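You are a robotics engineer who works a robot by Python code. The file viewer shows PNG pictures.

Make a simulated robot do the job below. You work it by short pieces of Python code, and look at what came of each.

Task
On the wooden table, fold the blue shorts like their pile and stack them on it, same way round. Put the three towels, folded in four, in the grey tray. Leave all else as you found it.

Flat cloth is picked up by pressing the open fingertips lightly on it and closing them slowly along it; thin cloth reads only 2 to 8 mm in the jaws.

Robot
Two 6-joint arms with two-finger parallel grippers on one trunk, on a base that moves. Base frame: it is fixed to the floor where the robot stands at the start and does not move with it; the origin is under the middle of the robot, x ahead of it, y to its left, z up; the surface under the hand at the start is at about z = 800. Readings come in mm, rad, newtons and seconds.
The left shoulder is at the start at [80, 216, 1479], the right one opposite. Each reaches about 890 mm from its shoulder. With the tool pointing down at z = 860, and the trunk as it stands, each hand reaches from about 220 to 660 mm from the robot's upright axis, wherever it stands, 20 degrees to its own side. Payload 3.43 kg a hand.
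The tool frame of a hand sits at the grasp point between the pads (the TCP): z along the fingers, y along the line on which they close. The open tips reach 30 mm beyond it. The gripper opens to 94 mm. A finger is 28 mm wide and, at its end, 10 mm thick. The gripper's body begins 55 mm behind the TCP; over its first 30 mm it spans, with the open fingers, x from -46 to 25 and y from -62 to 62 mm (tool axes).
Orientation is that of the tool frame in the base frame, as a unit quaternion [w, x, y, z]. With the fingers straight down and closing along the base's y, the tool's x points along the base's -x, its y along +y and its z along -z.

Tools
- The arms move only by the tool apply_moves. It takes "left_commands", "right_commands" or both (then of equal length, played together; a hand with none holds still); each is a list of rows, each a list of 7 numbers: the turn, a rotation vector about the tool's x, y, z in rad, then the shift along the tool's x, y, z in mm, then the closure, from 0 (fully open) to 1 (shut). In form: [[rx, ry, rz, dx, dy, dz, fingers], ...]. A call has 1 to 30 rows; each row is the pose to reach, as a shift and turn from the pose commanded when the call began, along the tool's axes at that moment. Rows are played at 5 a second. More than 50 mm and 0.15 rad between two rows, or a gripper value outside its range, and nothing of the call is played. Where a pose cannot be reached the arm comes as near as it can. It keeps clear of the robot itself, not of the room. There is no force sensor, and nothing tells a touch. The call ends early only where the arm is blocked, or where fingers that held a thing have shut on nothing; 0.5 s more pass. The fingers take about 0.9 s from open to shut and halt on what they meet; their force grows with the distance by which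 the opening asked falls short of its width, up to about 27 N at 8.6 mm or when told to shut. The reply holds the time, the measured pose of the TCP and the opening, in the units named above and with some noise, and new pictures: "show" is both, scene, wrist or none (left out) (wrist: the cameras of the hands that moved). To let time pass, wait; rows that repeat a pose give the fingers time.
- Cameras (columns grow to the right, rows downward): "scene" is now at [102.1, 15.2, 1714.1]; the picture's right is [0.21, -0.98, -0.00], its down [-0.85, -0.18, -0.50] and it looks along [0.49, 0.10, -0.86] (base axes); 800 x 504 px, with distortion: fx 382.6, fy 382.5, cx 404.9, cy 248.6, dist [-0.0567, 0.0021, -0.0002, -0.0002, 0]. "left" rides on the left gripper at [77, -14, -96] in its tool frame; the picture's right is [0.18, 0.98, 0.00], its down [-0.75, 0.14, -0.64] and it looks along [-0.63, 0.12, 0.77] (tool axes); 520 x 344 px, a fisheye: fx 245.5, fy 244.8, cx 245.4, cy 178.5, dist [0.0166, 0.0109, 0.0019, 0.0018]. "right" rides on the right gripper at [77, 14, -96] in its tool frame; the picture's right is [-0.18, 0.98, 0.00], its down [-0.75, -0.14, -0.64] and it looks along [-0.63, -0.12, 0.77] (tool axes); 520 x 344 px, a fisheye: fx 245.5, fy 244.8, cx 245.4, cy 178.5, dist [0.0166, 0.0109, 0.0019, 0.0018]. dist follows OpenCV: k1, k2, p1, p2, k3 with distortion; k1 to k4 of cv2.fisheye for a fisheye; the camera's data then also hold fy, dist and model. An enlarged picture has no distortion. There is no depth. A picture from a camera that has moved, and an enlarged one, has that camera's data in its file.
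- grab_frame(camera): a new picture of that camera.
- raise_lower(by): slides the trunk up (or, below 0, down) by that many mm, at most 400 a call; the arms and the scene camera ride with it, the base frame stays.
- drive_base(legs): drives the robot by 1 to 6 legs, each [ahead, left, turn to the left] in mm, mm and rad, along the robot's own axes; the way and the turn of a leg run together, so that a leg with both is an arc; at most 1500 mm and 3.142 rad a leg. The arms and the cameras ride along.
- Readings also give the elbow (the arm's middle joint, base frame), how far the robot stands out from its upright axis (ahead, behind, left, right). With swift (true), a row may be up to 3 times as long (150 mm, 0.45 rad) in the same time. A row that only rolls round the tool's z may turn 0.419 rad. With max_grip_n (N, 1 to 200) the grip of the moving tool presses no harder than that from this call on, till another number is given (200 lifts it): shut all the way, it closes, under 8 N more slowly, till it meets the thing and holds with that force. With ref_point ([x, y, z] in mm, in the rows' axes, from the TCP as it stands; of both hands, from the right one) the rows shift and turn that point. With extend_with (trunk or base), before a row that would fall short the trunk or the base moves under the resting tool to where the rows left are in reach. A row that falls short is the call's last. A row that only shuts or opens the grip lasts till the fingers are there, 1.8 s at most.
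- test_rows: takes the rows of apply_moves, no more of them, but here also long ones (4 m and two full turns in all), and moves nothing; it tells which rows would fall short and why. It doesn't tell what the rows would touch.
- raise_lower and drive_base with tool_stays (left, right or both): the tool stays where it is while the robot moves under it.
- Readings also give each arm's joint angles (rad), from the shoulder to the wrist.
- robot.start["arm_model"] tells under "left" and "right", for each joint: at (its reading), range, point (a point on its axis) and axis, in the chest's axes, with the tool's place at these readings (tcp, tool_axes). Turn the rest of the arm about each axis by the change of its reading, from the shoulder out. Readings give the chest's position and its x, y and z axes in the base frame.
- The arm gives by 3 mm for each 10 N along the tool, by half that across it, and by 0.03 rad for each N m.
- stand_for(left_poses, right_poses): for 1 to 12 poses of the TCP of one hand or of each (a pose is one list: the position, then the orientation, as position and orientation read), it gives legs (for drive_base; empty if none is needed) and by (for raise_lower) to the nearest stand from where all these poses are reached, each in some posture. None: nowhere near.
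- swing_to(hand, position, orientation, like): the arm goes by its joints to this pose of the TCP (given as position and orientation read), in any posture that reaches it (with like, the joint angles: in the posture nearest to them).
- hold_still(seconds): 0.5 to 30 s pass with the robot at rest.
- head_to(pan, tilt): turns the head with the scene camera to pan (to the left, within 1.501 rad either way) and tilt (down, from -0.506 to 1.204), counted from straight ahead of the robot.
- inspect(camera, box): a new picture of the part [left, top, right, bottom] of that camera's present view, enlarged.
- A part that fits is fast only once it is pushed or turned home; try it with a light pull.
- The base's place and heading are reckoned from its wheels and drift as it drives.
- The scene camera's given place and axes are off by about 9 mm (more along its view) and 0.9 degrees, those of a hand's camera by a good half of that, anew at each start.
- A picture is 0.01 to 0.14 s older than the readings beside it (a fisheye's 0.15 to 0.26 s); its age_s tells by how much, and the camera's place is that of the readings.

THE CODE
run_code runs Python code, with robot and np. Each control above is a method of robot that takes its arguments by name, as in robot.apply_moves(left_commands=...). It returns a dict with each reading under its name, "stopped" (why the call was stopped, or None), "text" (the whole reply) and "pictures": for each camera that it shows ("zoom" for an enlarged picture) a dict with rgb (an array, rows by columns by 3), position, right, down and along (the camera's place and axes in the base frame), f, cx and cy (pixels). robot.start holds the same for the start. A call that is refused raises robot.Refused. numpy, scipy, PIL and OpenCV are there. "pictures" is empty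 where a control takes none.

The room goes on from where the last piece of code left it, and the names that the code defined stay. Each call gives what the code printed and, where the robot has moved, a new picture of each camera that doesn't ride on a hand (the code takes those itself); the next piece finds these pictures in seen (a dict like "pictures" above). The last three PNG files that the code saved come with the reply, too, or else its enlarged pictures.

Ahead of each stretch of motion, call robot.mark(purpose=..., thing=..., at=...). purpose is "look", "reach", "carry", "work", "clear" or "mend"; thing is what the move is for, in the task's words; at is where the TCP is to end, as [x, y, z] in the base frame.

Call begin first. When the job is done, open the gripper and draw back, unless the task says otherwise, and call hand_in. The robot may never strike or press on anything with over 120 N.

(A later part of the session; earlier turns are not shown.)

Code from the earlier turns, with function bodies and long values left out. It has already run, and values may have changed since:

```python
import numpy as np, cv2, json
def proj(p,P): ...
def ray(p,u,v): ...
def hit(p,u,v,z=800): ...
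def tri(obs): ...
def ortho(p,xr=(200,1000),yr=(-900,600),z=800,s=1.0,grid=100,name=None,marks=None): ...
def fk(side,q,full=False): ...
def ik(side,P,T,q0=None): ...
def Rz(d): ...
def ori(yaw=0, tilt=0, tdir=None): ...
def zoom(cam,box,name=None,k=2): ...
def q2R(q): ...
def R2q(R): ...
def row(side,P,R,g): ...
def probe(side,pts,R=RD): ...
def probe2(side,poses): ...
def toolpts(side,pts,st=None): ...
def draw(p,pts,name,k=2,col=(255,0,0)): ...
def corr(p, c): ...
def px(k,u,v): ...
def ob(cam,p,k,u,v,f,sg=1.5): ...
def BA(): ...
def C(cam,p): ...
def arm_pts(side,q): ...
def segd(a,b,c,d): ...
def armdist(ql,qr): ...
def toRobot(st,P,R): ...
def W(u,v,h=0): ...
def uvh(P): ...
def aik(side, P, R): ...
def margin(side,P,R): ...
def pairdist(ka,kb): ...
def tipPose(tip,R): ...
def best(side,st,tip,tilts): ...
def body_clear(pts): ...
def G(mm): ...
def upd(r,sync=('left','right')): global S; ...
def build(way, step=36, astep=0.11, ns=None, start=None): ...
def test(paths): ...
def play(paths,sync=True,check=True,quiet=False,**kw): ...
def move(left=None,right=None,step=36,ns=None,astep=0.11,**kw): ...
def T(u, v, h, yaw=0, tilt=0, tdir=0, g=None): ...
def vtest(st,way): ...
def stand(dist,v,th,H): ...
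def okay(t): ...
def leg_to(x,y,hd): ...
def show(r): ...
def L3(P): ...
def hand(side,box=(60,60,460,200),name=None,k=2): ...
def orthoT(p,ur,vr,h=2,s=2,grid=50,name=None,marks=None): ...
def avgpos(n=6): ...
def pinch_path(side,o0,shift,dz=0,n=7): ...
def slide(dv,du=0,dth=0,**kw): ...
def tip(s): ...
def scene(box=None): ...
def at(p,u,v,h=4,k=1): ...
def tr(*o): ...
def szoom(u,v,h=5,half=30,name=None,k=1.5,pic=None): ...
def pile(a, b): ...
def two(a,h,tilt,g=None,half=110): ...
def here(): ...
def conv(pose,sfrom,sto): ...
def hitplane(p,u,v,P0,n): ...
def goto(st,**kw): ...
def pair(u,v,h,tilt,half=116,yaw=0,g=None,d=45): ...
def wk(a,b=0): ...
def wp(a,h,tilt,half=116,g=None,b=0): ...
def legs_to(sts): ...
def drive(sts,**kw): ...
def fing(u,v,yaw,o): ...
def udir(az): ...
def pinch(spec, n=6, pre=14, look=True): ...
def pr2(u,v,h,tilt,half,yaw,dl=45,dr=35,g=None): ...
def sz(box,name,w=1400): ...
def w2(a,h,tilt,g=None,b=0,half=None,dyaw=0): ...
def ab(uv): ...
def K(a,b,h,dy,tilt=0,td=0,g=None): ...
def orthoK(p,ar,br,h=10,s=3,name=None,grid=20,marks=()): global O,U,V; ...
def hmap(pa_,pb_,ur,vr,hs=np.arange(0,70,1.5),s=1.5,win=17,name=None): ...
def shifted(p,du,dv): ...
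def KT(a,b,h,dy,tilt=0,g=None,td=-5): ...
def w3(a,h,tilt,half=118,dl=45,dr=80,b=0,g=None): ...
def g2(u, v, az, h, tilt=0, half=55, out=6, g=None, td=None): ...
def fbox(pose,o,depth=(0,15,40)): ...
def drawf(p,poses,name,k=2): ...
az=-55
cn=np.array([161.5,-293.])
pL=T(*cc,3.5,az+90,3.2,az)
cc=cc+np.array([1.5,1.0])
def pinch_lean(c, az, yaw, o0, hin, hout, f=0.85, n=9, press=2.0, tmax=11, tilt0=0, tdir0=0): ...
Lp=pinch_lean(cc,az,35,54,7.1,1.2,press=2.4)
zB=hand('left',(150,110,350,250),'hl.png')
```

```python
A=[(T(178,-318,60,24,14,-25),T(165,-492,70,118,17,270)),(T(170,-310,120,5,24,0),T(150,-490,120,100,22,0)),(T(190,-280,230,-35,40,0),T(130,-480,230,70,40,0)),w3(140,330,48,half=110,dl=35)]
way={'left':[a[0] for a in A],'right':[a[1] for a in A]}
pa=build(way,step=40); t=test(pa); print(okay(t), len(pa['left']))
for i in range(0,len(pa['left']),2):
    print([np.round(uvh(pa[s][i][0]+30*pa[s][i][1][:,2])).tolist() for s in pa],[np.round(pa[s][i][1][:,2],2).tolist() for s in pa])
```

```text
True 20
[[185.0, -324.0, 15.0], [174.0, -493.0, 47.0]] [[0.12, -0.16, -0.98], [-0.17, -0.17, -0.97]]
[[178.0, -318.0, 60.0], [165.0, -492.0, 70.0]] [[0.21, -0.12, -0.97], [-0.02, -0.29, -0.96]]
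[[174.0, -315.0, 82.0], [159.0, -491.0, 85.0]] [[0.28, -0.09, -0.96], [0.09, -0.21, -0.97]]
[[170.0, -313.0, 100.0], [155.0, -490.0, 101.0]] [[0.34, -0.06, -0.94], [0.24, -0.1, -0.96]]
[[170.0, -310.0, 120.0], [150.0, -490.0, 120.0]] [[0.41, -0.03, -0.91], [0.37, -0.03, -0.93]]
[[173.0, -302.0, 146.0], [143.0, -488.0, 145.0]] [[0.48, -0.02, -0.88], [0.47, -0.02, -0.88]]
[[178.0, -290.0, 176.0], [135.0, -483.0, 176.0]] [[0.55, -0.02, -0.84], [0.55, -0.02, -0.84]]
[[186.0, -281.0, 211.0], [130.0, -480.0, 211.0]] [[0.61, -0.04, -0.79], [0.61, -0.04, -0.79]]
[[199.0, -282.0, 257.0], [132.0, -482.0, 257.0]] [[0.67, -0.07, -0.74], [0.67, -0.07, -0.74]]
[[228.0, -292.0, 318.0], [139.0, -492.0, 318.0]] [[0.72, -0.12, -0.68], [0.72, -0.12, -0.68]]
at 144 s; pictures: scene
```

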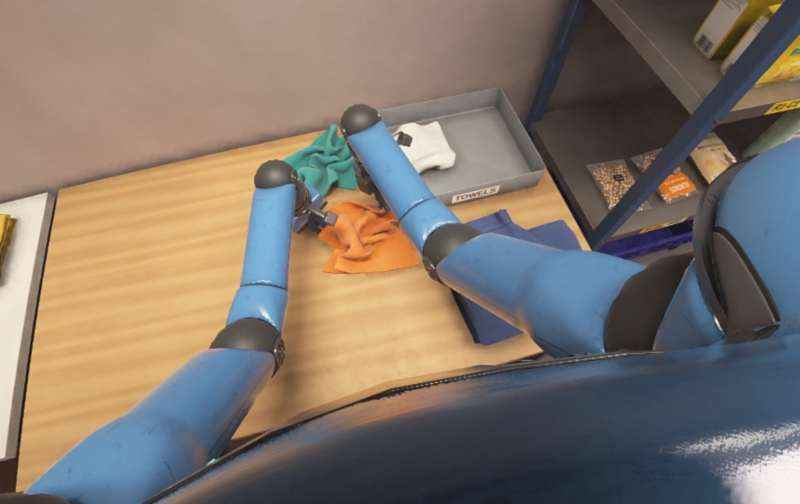

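```python
robot.mark(purpose='work',thing='orange towel',at=L3(A[-1][0][0]))
r=play(pa)
hand('left',(60,0,460,260),'hl.png'); hand('right',(60,0,460,260),'hr.png'); z=sz((220,60,520,330),'s.png',1400)
```

```text
left rows 20 uvh [ 212.3 -293.1  350.3] err [ 1.  -0.7  0.2] ang 0.001 open 8.0 t 148.0
right rows 20 uvh [ 118.7 -491.7  350.1] err [0.5 0.2 0. ] ang 0.005 open 2.9 t 148.0
at 151 s; pictures: scene, hl.png, hr.png, s.png
```

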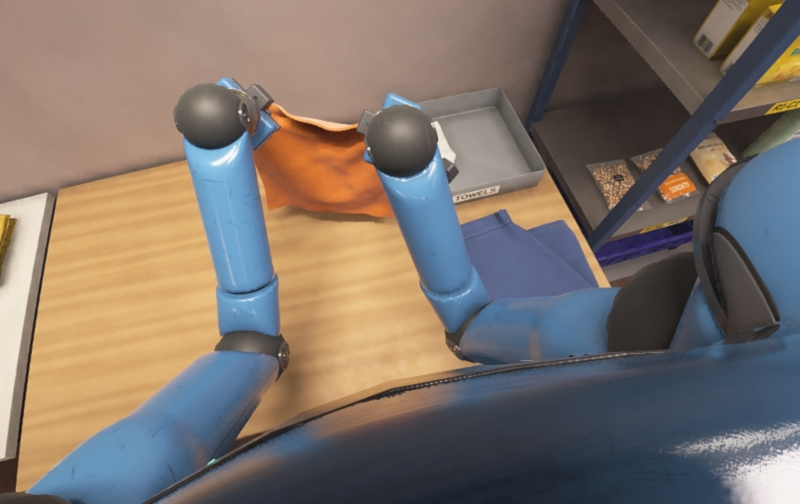

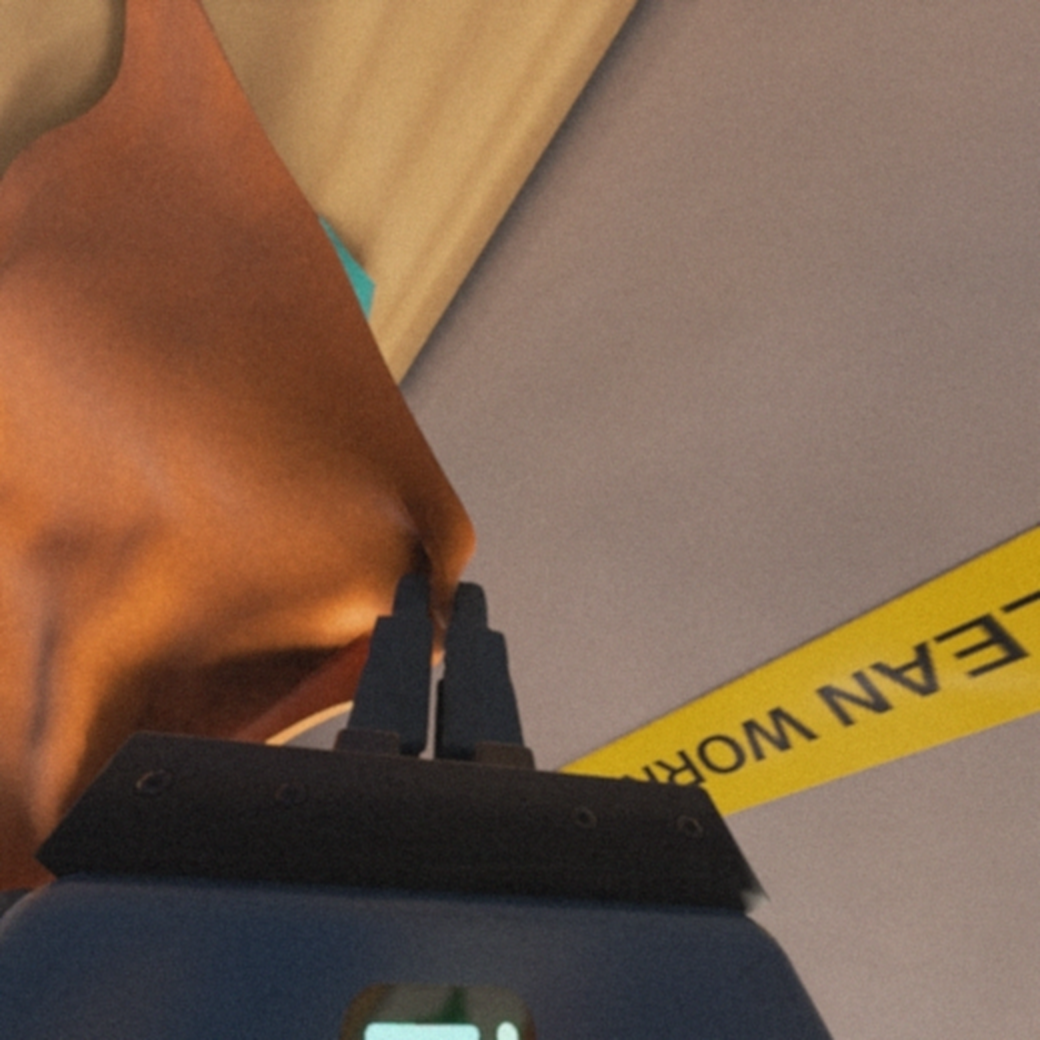

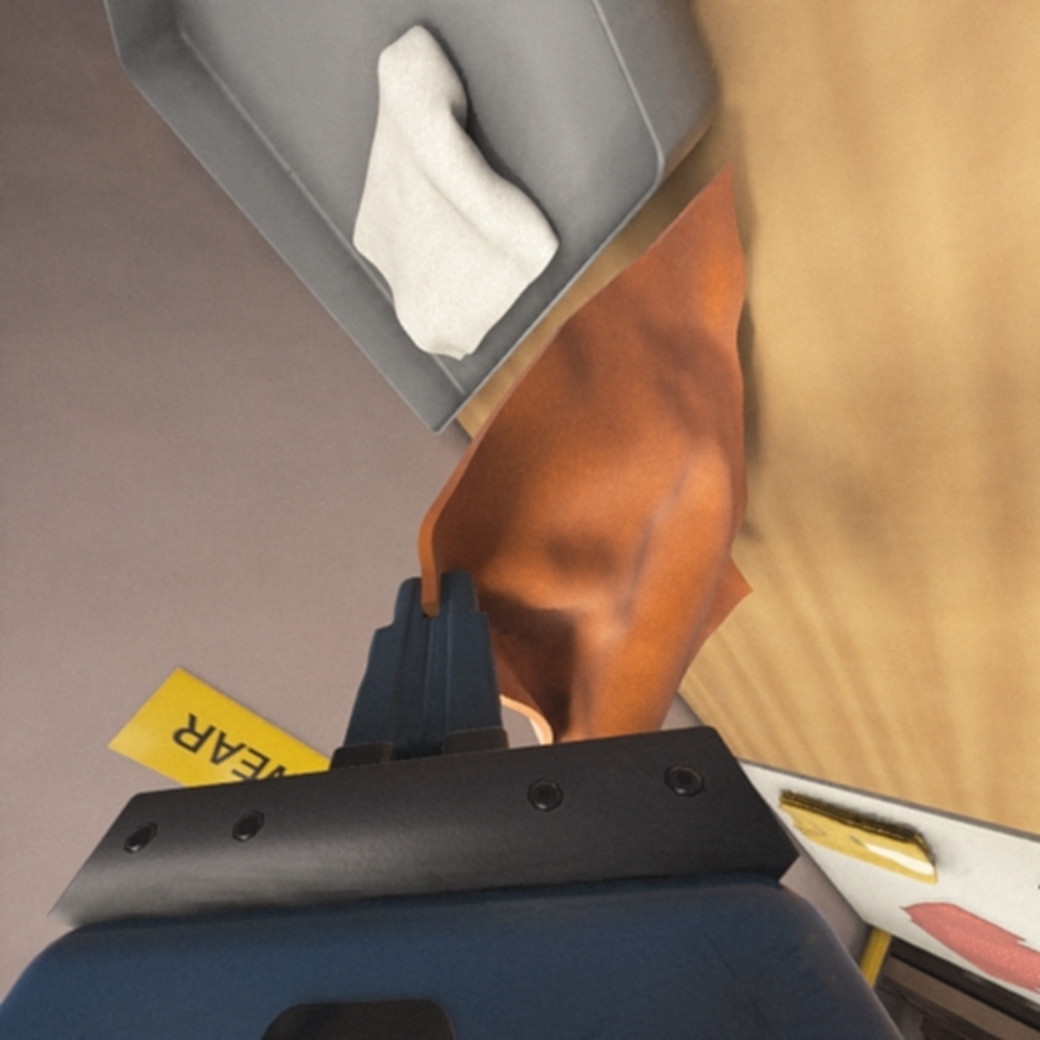

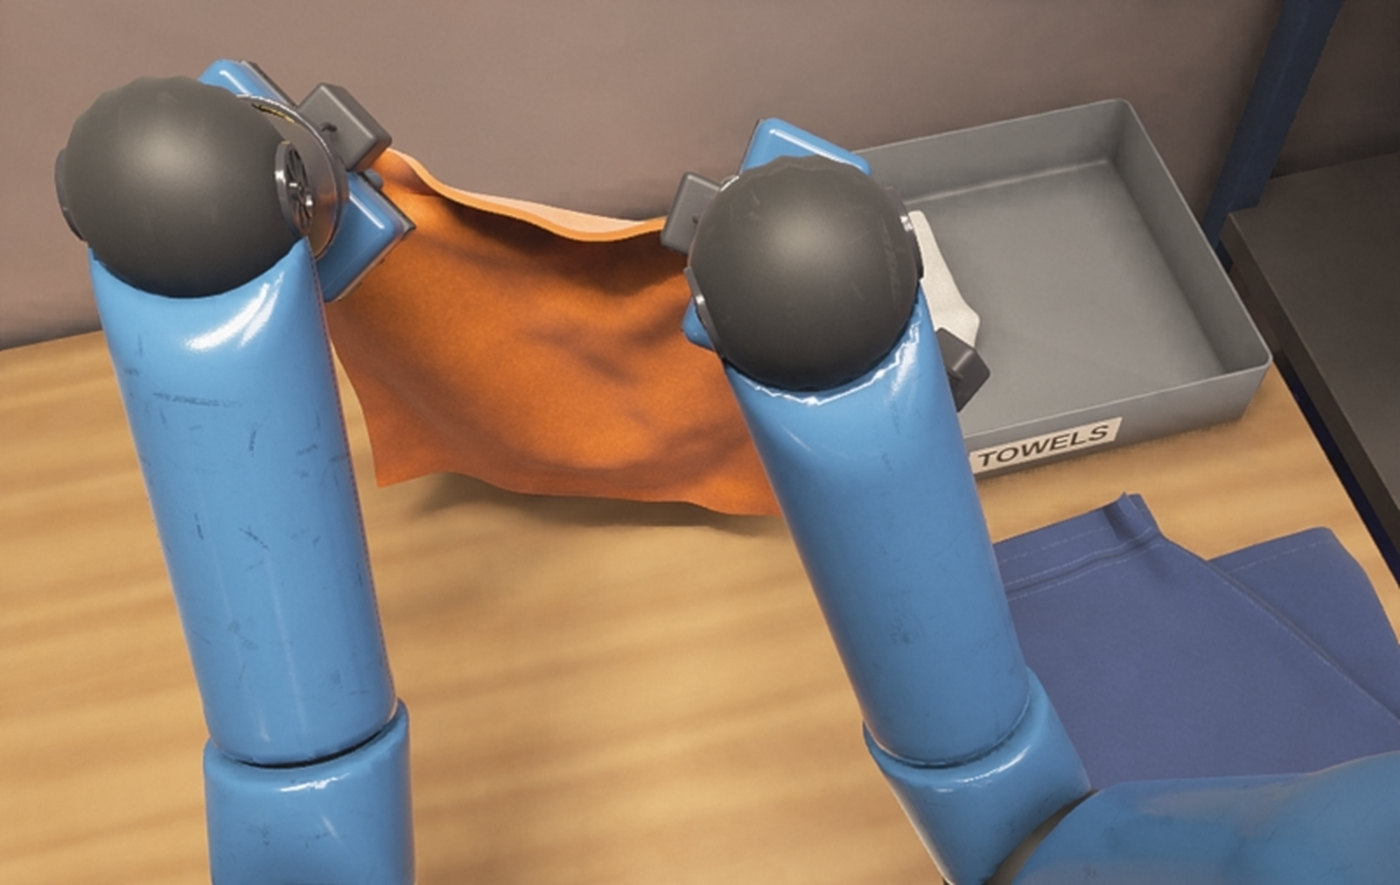

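```python
zl=hand('left',(0,0,520,344),'hl.png'); zr=hand('right',(60,0,460,260),None); zs=z
p=tr((zs,1.75,378,487),(zr,2,752,592)); print(p)
for h in (10,20,30,40,50): print(h, np.round(ab(at(zr,730,165,h,2)[:2]),0), at(zr,730,165,h,2), np.round(ab(at(zs,378,487,h,1.75)[:2])), np.round(ab(at(zs,600,497,h,1.75)[:2])))
for h in (260,280,300,320): print(h,[np.round(ab(at(zs,*q,h,1.75)[:2])).tolist() for q in [(390,152),(450,195),(530,220),(590,238),(660,228)]])
print(ab(tip('left')[:2]),ab(tip('right')[:2]))
```

```text
(array([ 224.3, -230.2,   73.2]), array([0.8, 0.8]))
10 [ 169. -111.] [ 166. -507.   10.] [139. 198.] [161.  29.]
20 [ 166. -114.] [ 162. -508.   20.] [134. 193.] [155.  26.]
30 [ 161. -117.] [ 157. -509.   30.] [129. 188.] [149.  22.]
40 [ 158. -119.] [ 153. -510.   40.] [123. 182.] [143.  19.]
50 [ 155. -122.] [ 149. -511.   50.] [117. 177.] [137.  16.]
260 [[232.0, 138.0], [203.0, 90.0], [192.0, 38.0], [185.0, -1.0], [199.0, -39.0]]
280 [[211.0, 124.0], [184.0, 78.0], [174.0, 27.0], [167.0, -10.0], [181.0, -47.0]]
300 [[191.0, 110.0], [166.0, 66.0], [155.0, 17.0], [148.0, -18.0], [162.0, -54.0]]
320 [[171.0, 96.0], [146.0, 55.0], [137.0, 8.0], [130.0, -27.0], [143.0, -61.0]]
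[141.3 109.9] [ 140.3 -109.7]
at 152 s; pictures: hl.png
```

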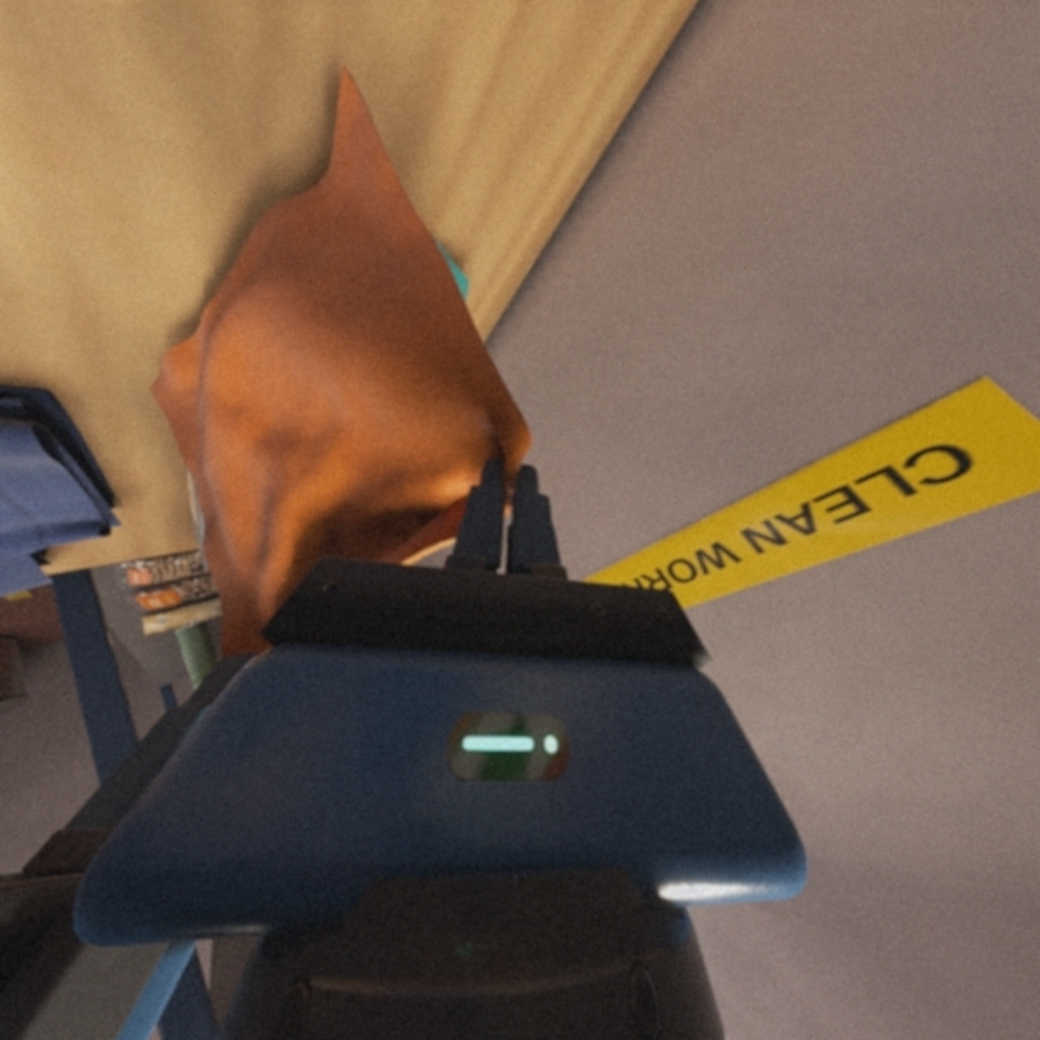

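```python
p1=tr((zs,1.75,378,487),(zr,2,752,592),(zl,2,345,68)); p2=tr((zr,2,730,165),(zl,2,150,386)); print(p1,ab(p1[0][:2]),p2,ab(p2[0][:2]))
print(np.linalg.norm(p1[0]-p2[0]), np.linalg.norm(p1[0]-tip('left')), np.linalg.norm(p2[0]-tip('right')))
for a,b in [(140,-150),(160,-150),(100,-150),(0,-150),(-60,-150),(150,150),(-105,-118)]: print(a,b,np.round(wk(a,b)))
```

```text
(array([ 224.7, -229.4,   72.3]), array([0.7, 1. , 0.7])) [104.6 165.3] (array([ 145.3, -509.9,   51.1]), array([3., 3.])) [ 151.2 -122.5]
292.2910364687908 266.3544677233164 279.3378530917669
140 -150 [ 123. -530.]
160 -150 [ 142. -539.]
100 -150 [  87. -513.]
0 -150 [  -3. -471.]
-60 -150 [ -58. -446.]
150 150 [ 259. -262.]
-105 -118 [ -85. -398.]
at 152 s; pictures: none, as the robot has not moved
```

```python
def w4(a,h,tilt,half=116,dl=35,dr=80,b=0,da=0,dh=0,g=None): return KT(a+da,b+half,h+dh,-dl,tilt,g),KT(a,b-half,h,dr,tilt,g)
A=[w4(108,292,46,dh=-19),w4(42,250,42,dh=-19,da=3),w4(-35,195,36,dh=-18,da=6),w4(-105,135,28,dh=-17,da=8)]
way={'left':[a[0] for a in A],'right':[a[1] for a in A]}
robot.mark(purpose='work',thing='orange towel',at=L3(A[-1][0][0]))
r=move(**way,step=26)
zs=sz((220,130,480,330),'s.png',1400); zl=hand('left',(0,0,520,344),'hl.png'); zr=hand('right',(0,0,520,344),'hr.png')
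```

```text
left rows 14 uvh [   5.4 -186.8  144.2] err [-1.6  1.  -0.3] ang 0.009 open 8.0 t 155.6
right rows 14 uvh [ -98.2 -393.2  161.4] err [ 0.2  1.4 -0.1] ang 0.008 open 2.9 t 155.6
at 156 s; pictures: scene, s.png, hl.png, hr.png
```

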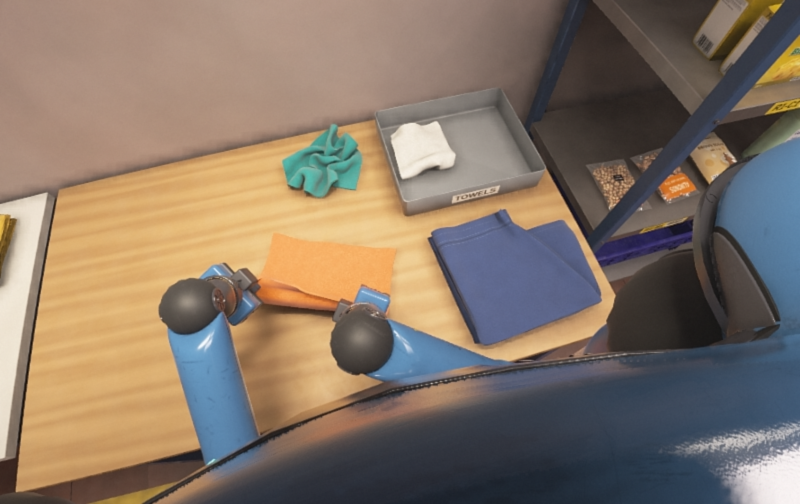

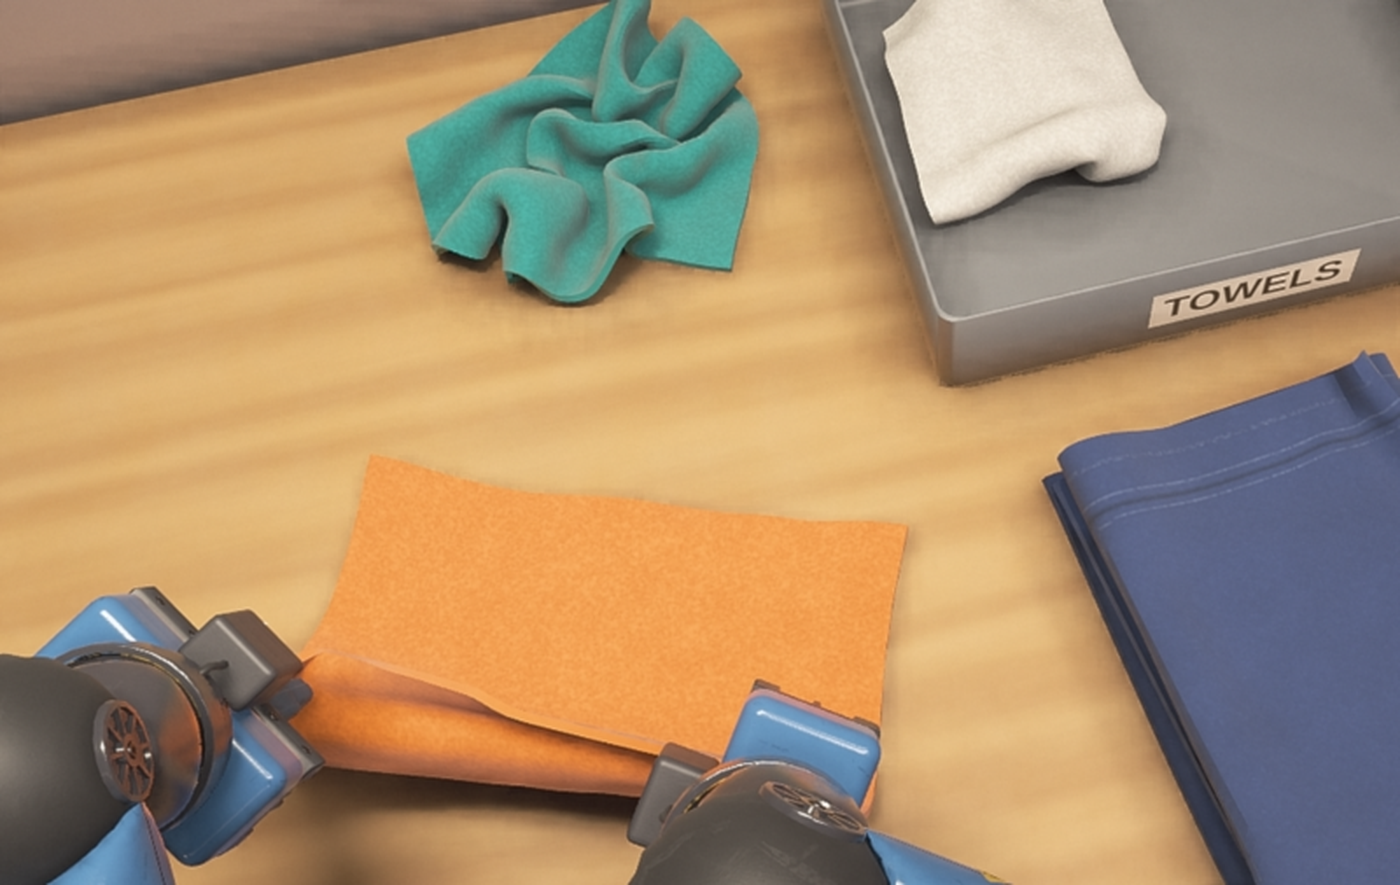

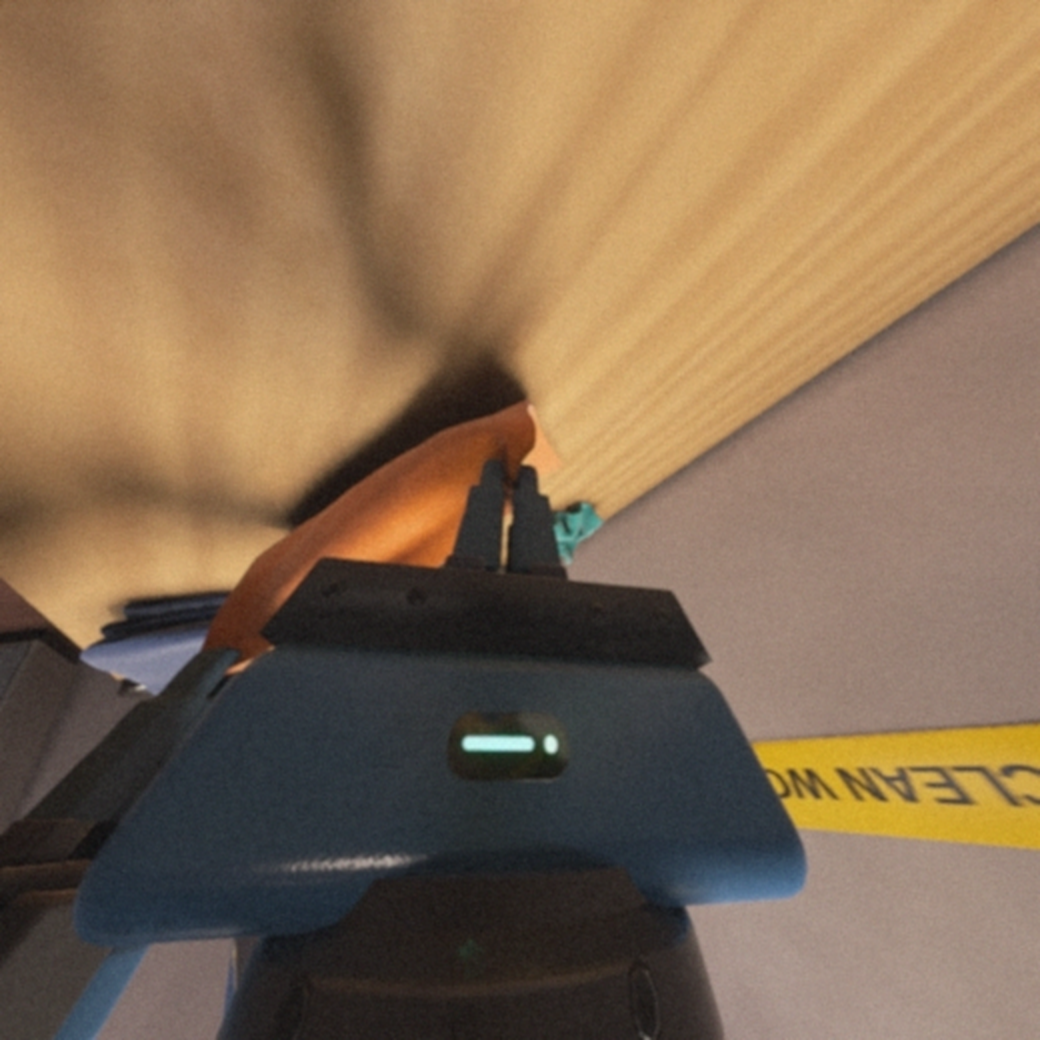

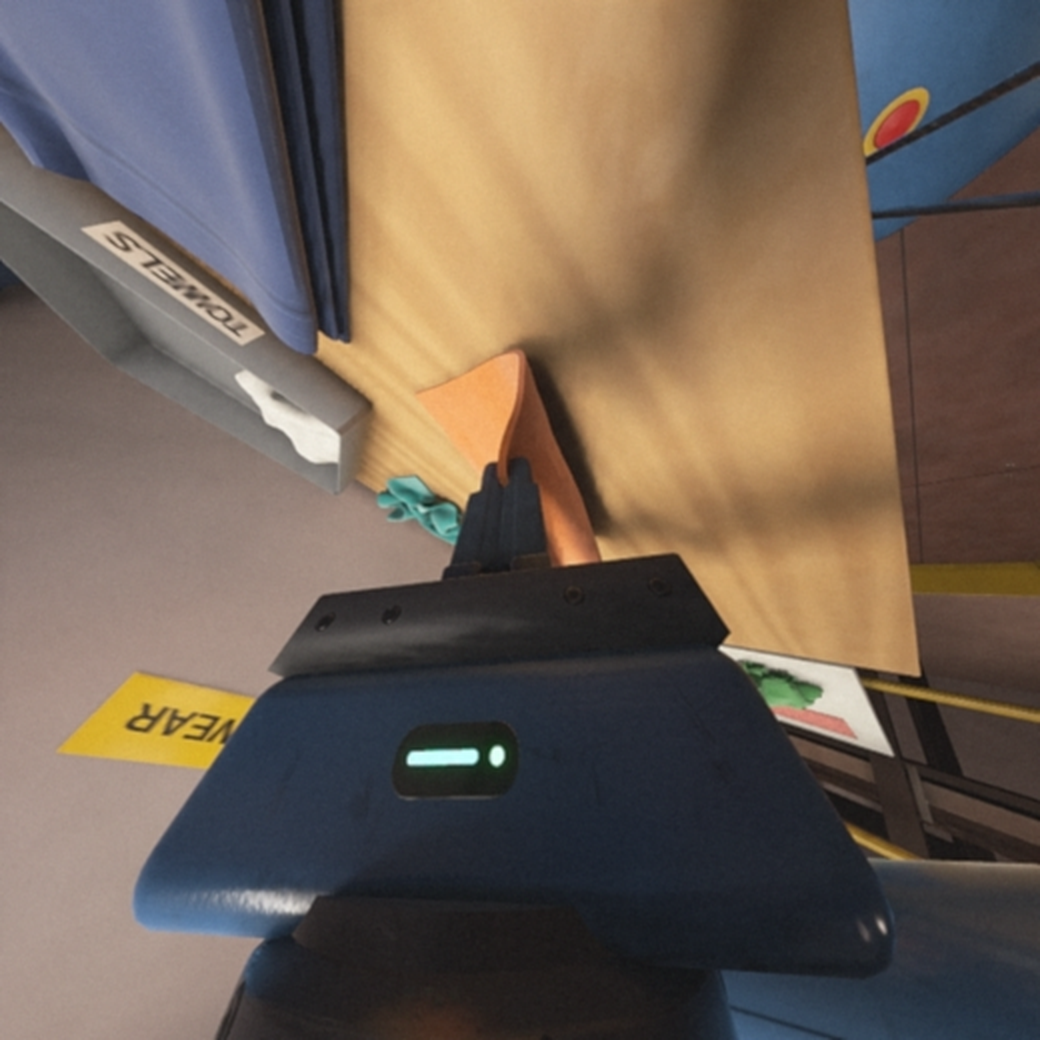

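```python
for q in [(372,456),(908,525),(640,500),(345,565),(328,608),(884,680),(880,720)]: print(q,np.round(ab(at(zs,*q,6,1.75)[:2]),1))
print(np.round(ab(at(zr,415,392,5,2)[:2])),np.round(ab(at(zl,563,463,5,2)[:2])))
print(ab(tip('left')[:2]),ab(tip('right')[:2]))
zr2=hand('right',(200,150,320,270),'hr.png'); zl2=hand('left',(190,170,310,290),'hl.png')
```

```text
(372, 456) [ 74.7 163.9]
(908, 525) [  85.  -132.5]
(640, 500) [74.6 12.7]
(345, 565) [  9.2 155.4]
(328, 608) [-15.4 156.1]
(884, 680) [  -3.3 -137.3]
(880, 720) [ -25.7 -138.9]
[  80. -133.] [ 71. 167.]
[-98.8 115.8] [-105.4 -114.6]
at 156 s; pictures: hr.png, hl.png
```

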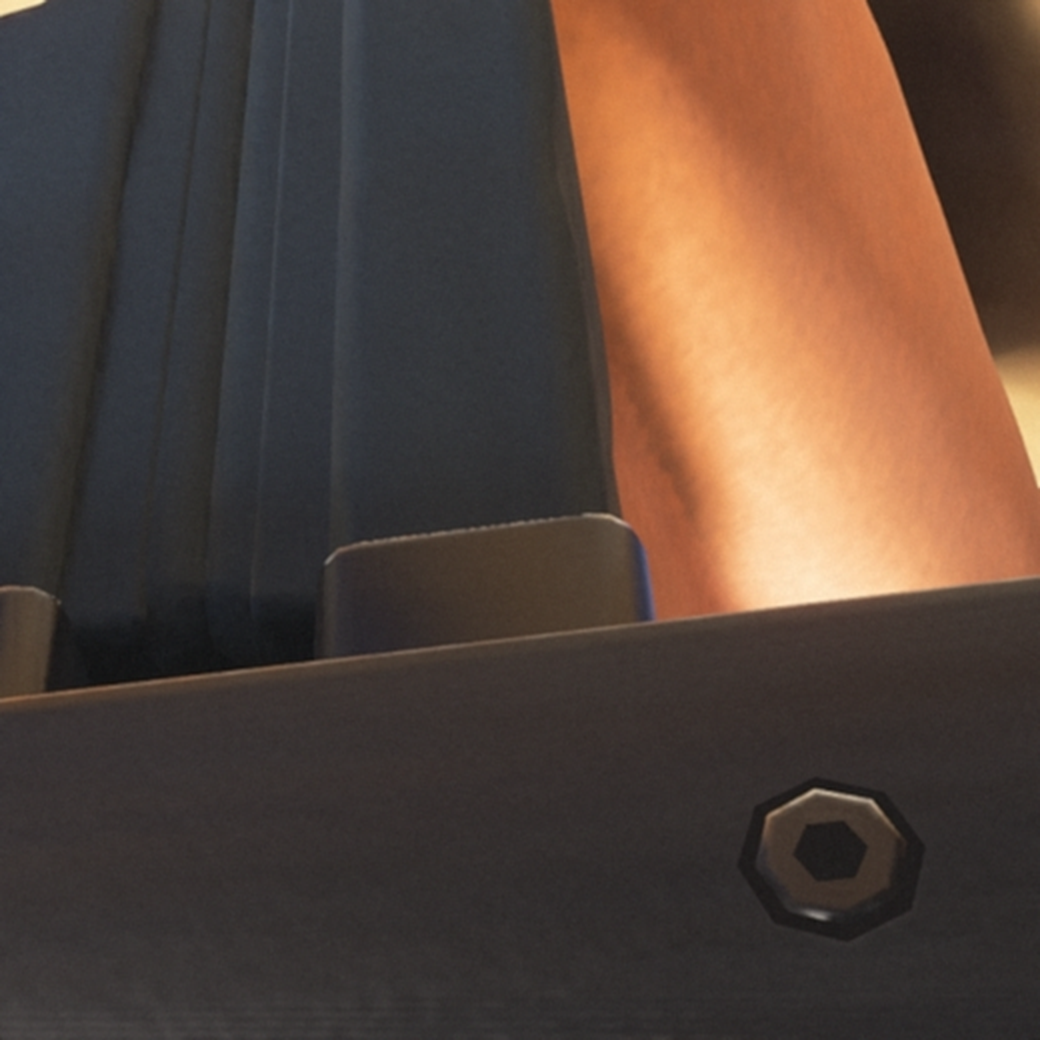

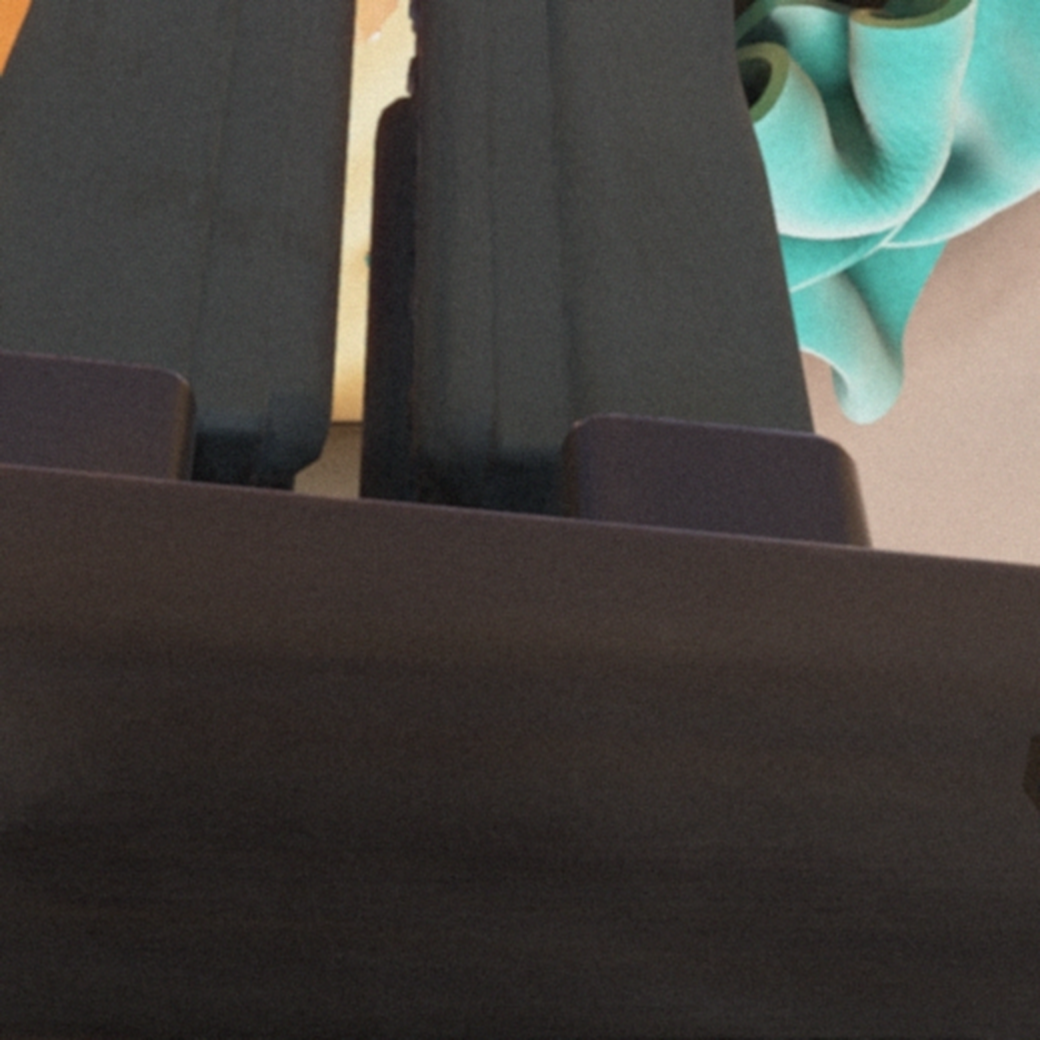

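```python
A=[(KT(-45,117,92,-35,20),KT(-38,-117,104,80,20)),(KT(10,118,56,-35,8),KT(24,-118,62,80,8)),(KT(47,118,14,-35,0),KT(66,-118,15,80,0))]
way={'left':[a[0] for a in A],'right':[a[1] for a in A]}
robot.mark(purpose='work',thing='orange towel',at=L3(A[-1][0][0]))
r=move(**way,step=24)
zs=sz((230,190,430,330),'s.png',1400); zl=hand('left',(60,0,460,260),'hl.png'); zr=hand('right',(60,0,460,260),'hr.png')
```

```text
left rows 11 uvh [ 152.1 -247.6   43.9] err [-0.4  0.4 -0.1] ang 0.009 open 8.2 t 158.3
right rows 11 uvh [  69.6 -468.2   46.6] err [-0.2  1.7  1.6] ang 0.004 open 2.9 t 158.3
at 158 s; pictures: scene, s.png, hl.png, hr.png
```

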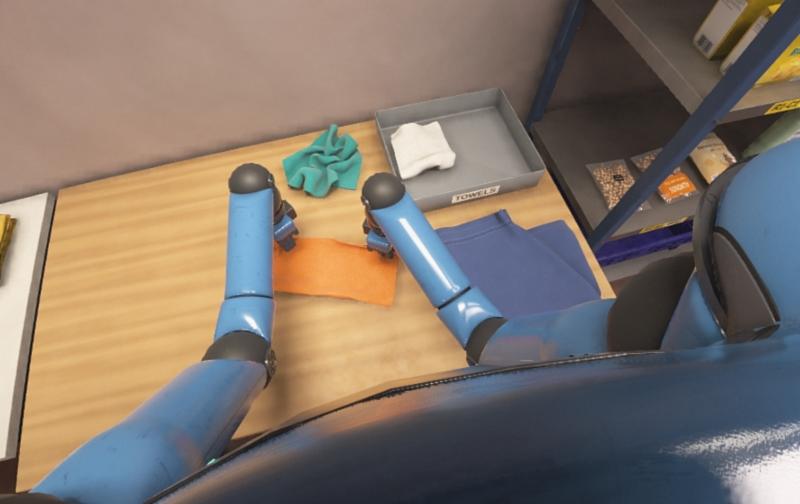

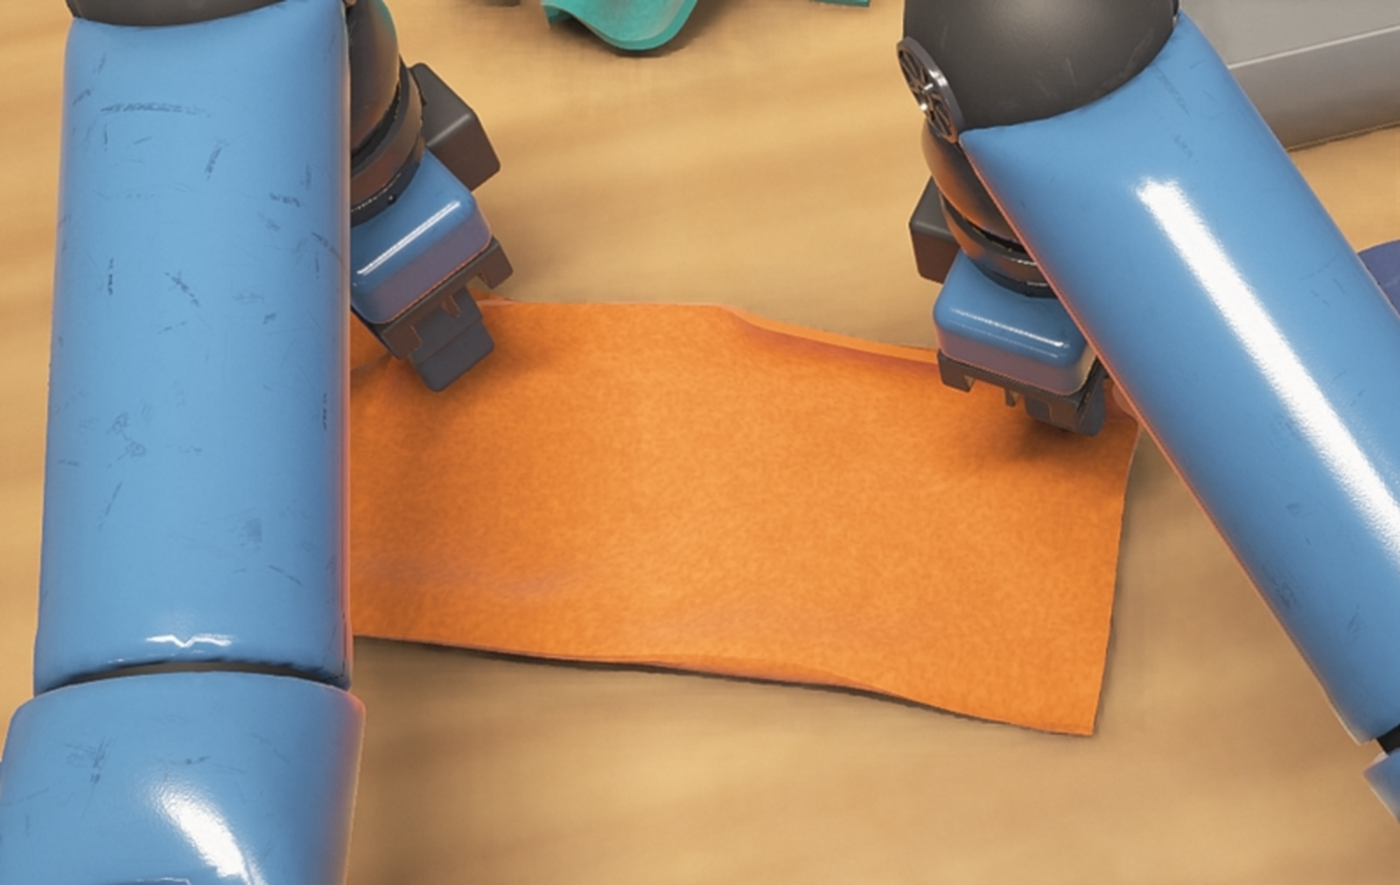

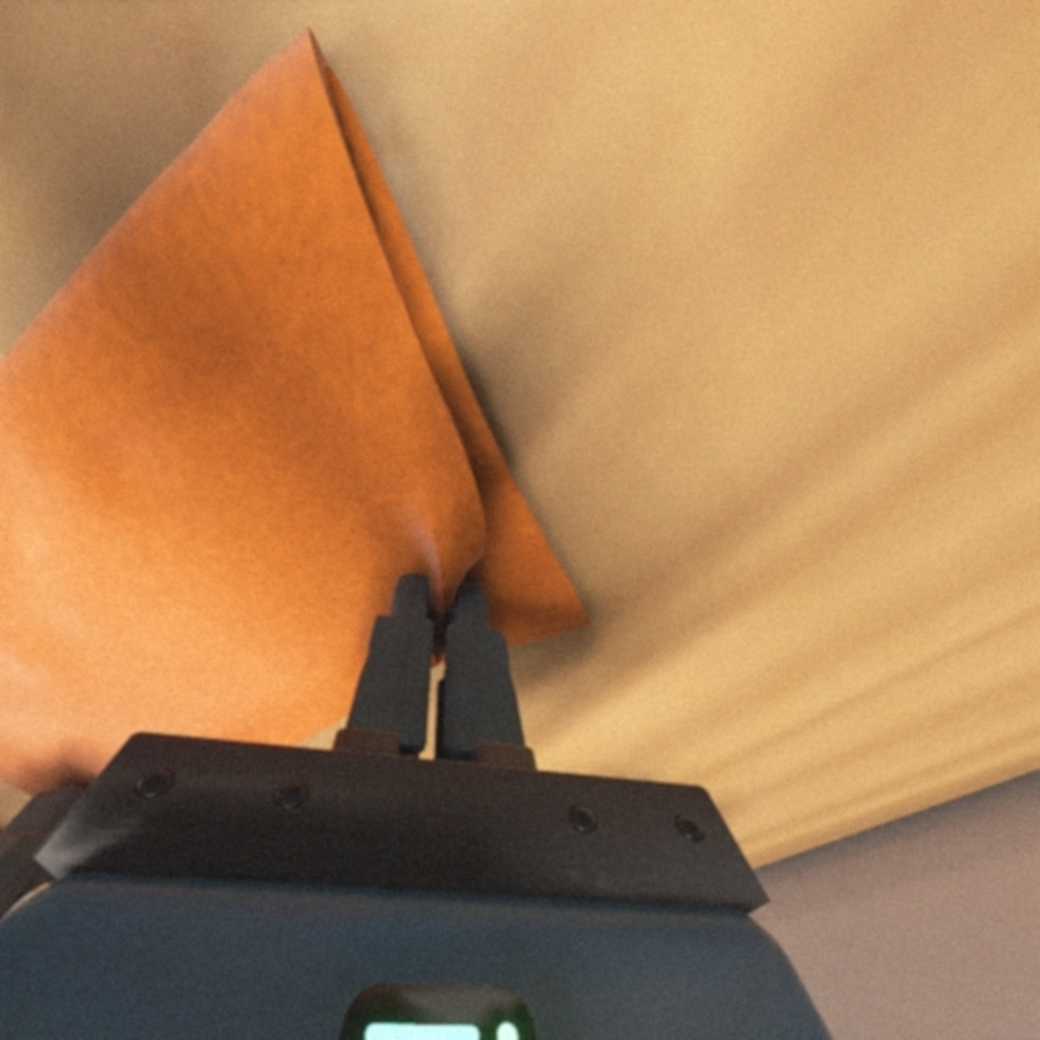

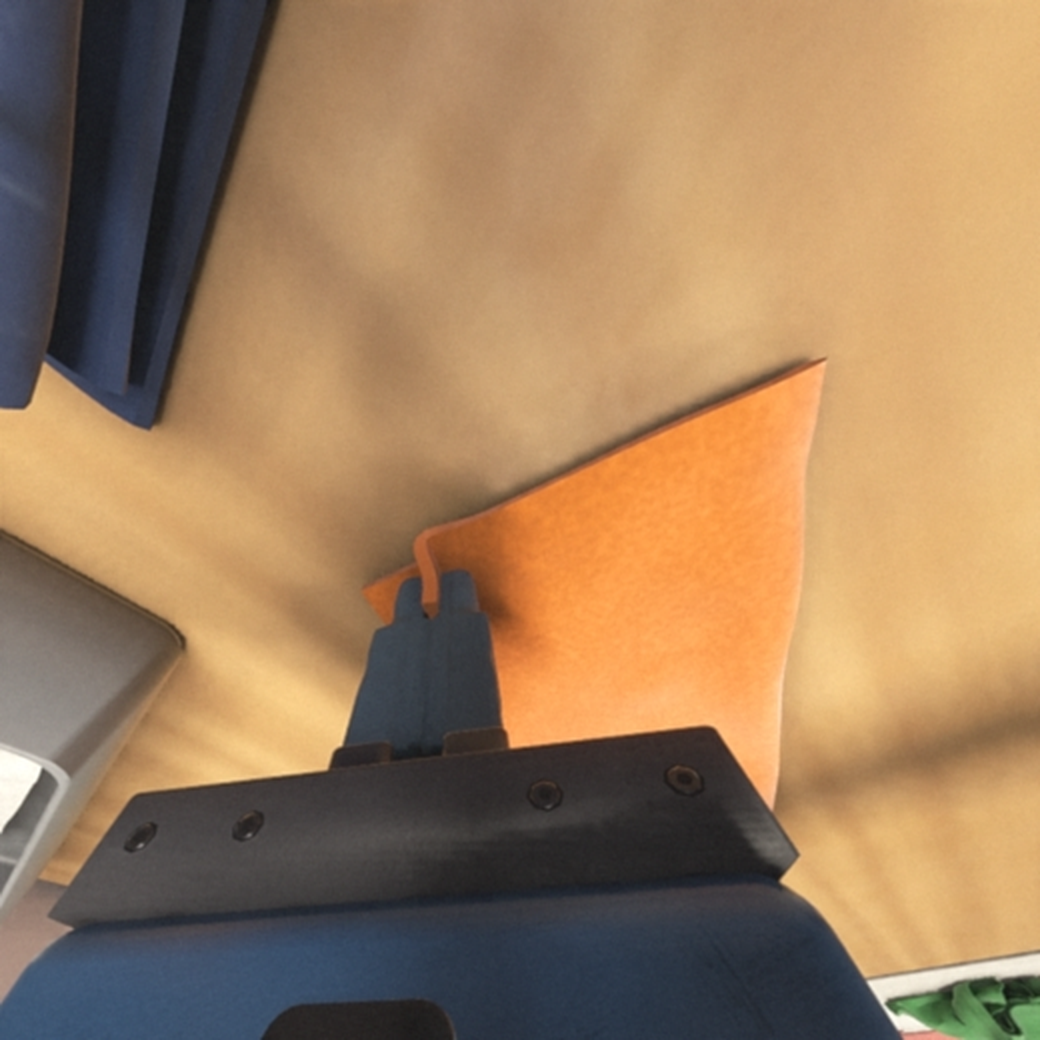

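```python
A=[(KT(47+11,118+16,14,-35,0,G(56)),KT(66+12,-118,15,80,0,G(44))),(KT(47+15,118+20,30,-35,2,G(62)),KT(66+16,-118,32,82,2,G(60))),(KT(20,105,80,-25,12,G(62)),KT(75,-95,80,105,12,G(62)))]
way={'left':[a[0] for a in A],'right':[a[1] for a in A]}
robot.mark(purpose='clear',thing='orange towel',at=L3(A[-1][0][0]))
r=move(**way,step=30,ns=[4,1,0])
zs=sz((230,190,430,330),'s.png',1400); zl=hand('left',(60,0,460,260),'hl.png'); zr=hand('right',(60,0,460,260),'hr.png')
```

```text
left rows 10 uvh [ 118.2 -247.1  109. ] err [ 2.   0.5 -0.3] ang 0.009 open 61.5 t 160.8
right rows 10 uvh [  82.8 -454.4  107.3] err [ 1.  -2.3 -2. ] ang 0.009 open 62.6 t 160.8
at 161 s; pictures: scene, s.png, hl.png, hr.png
```

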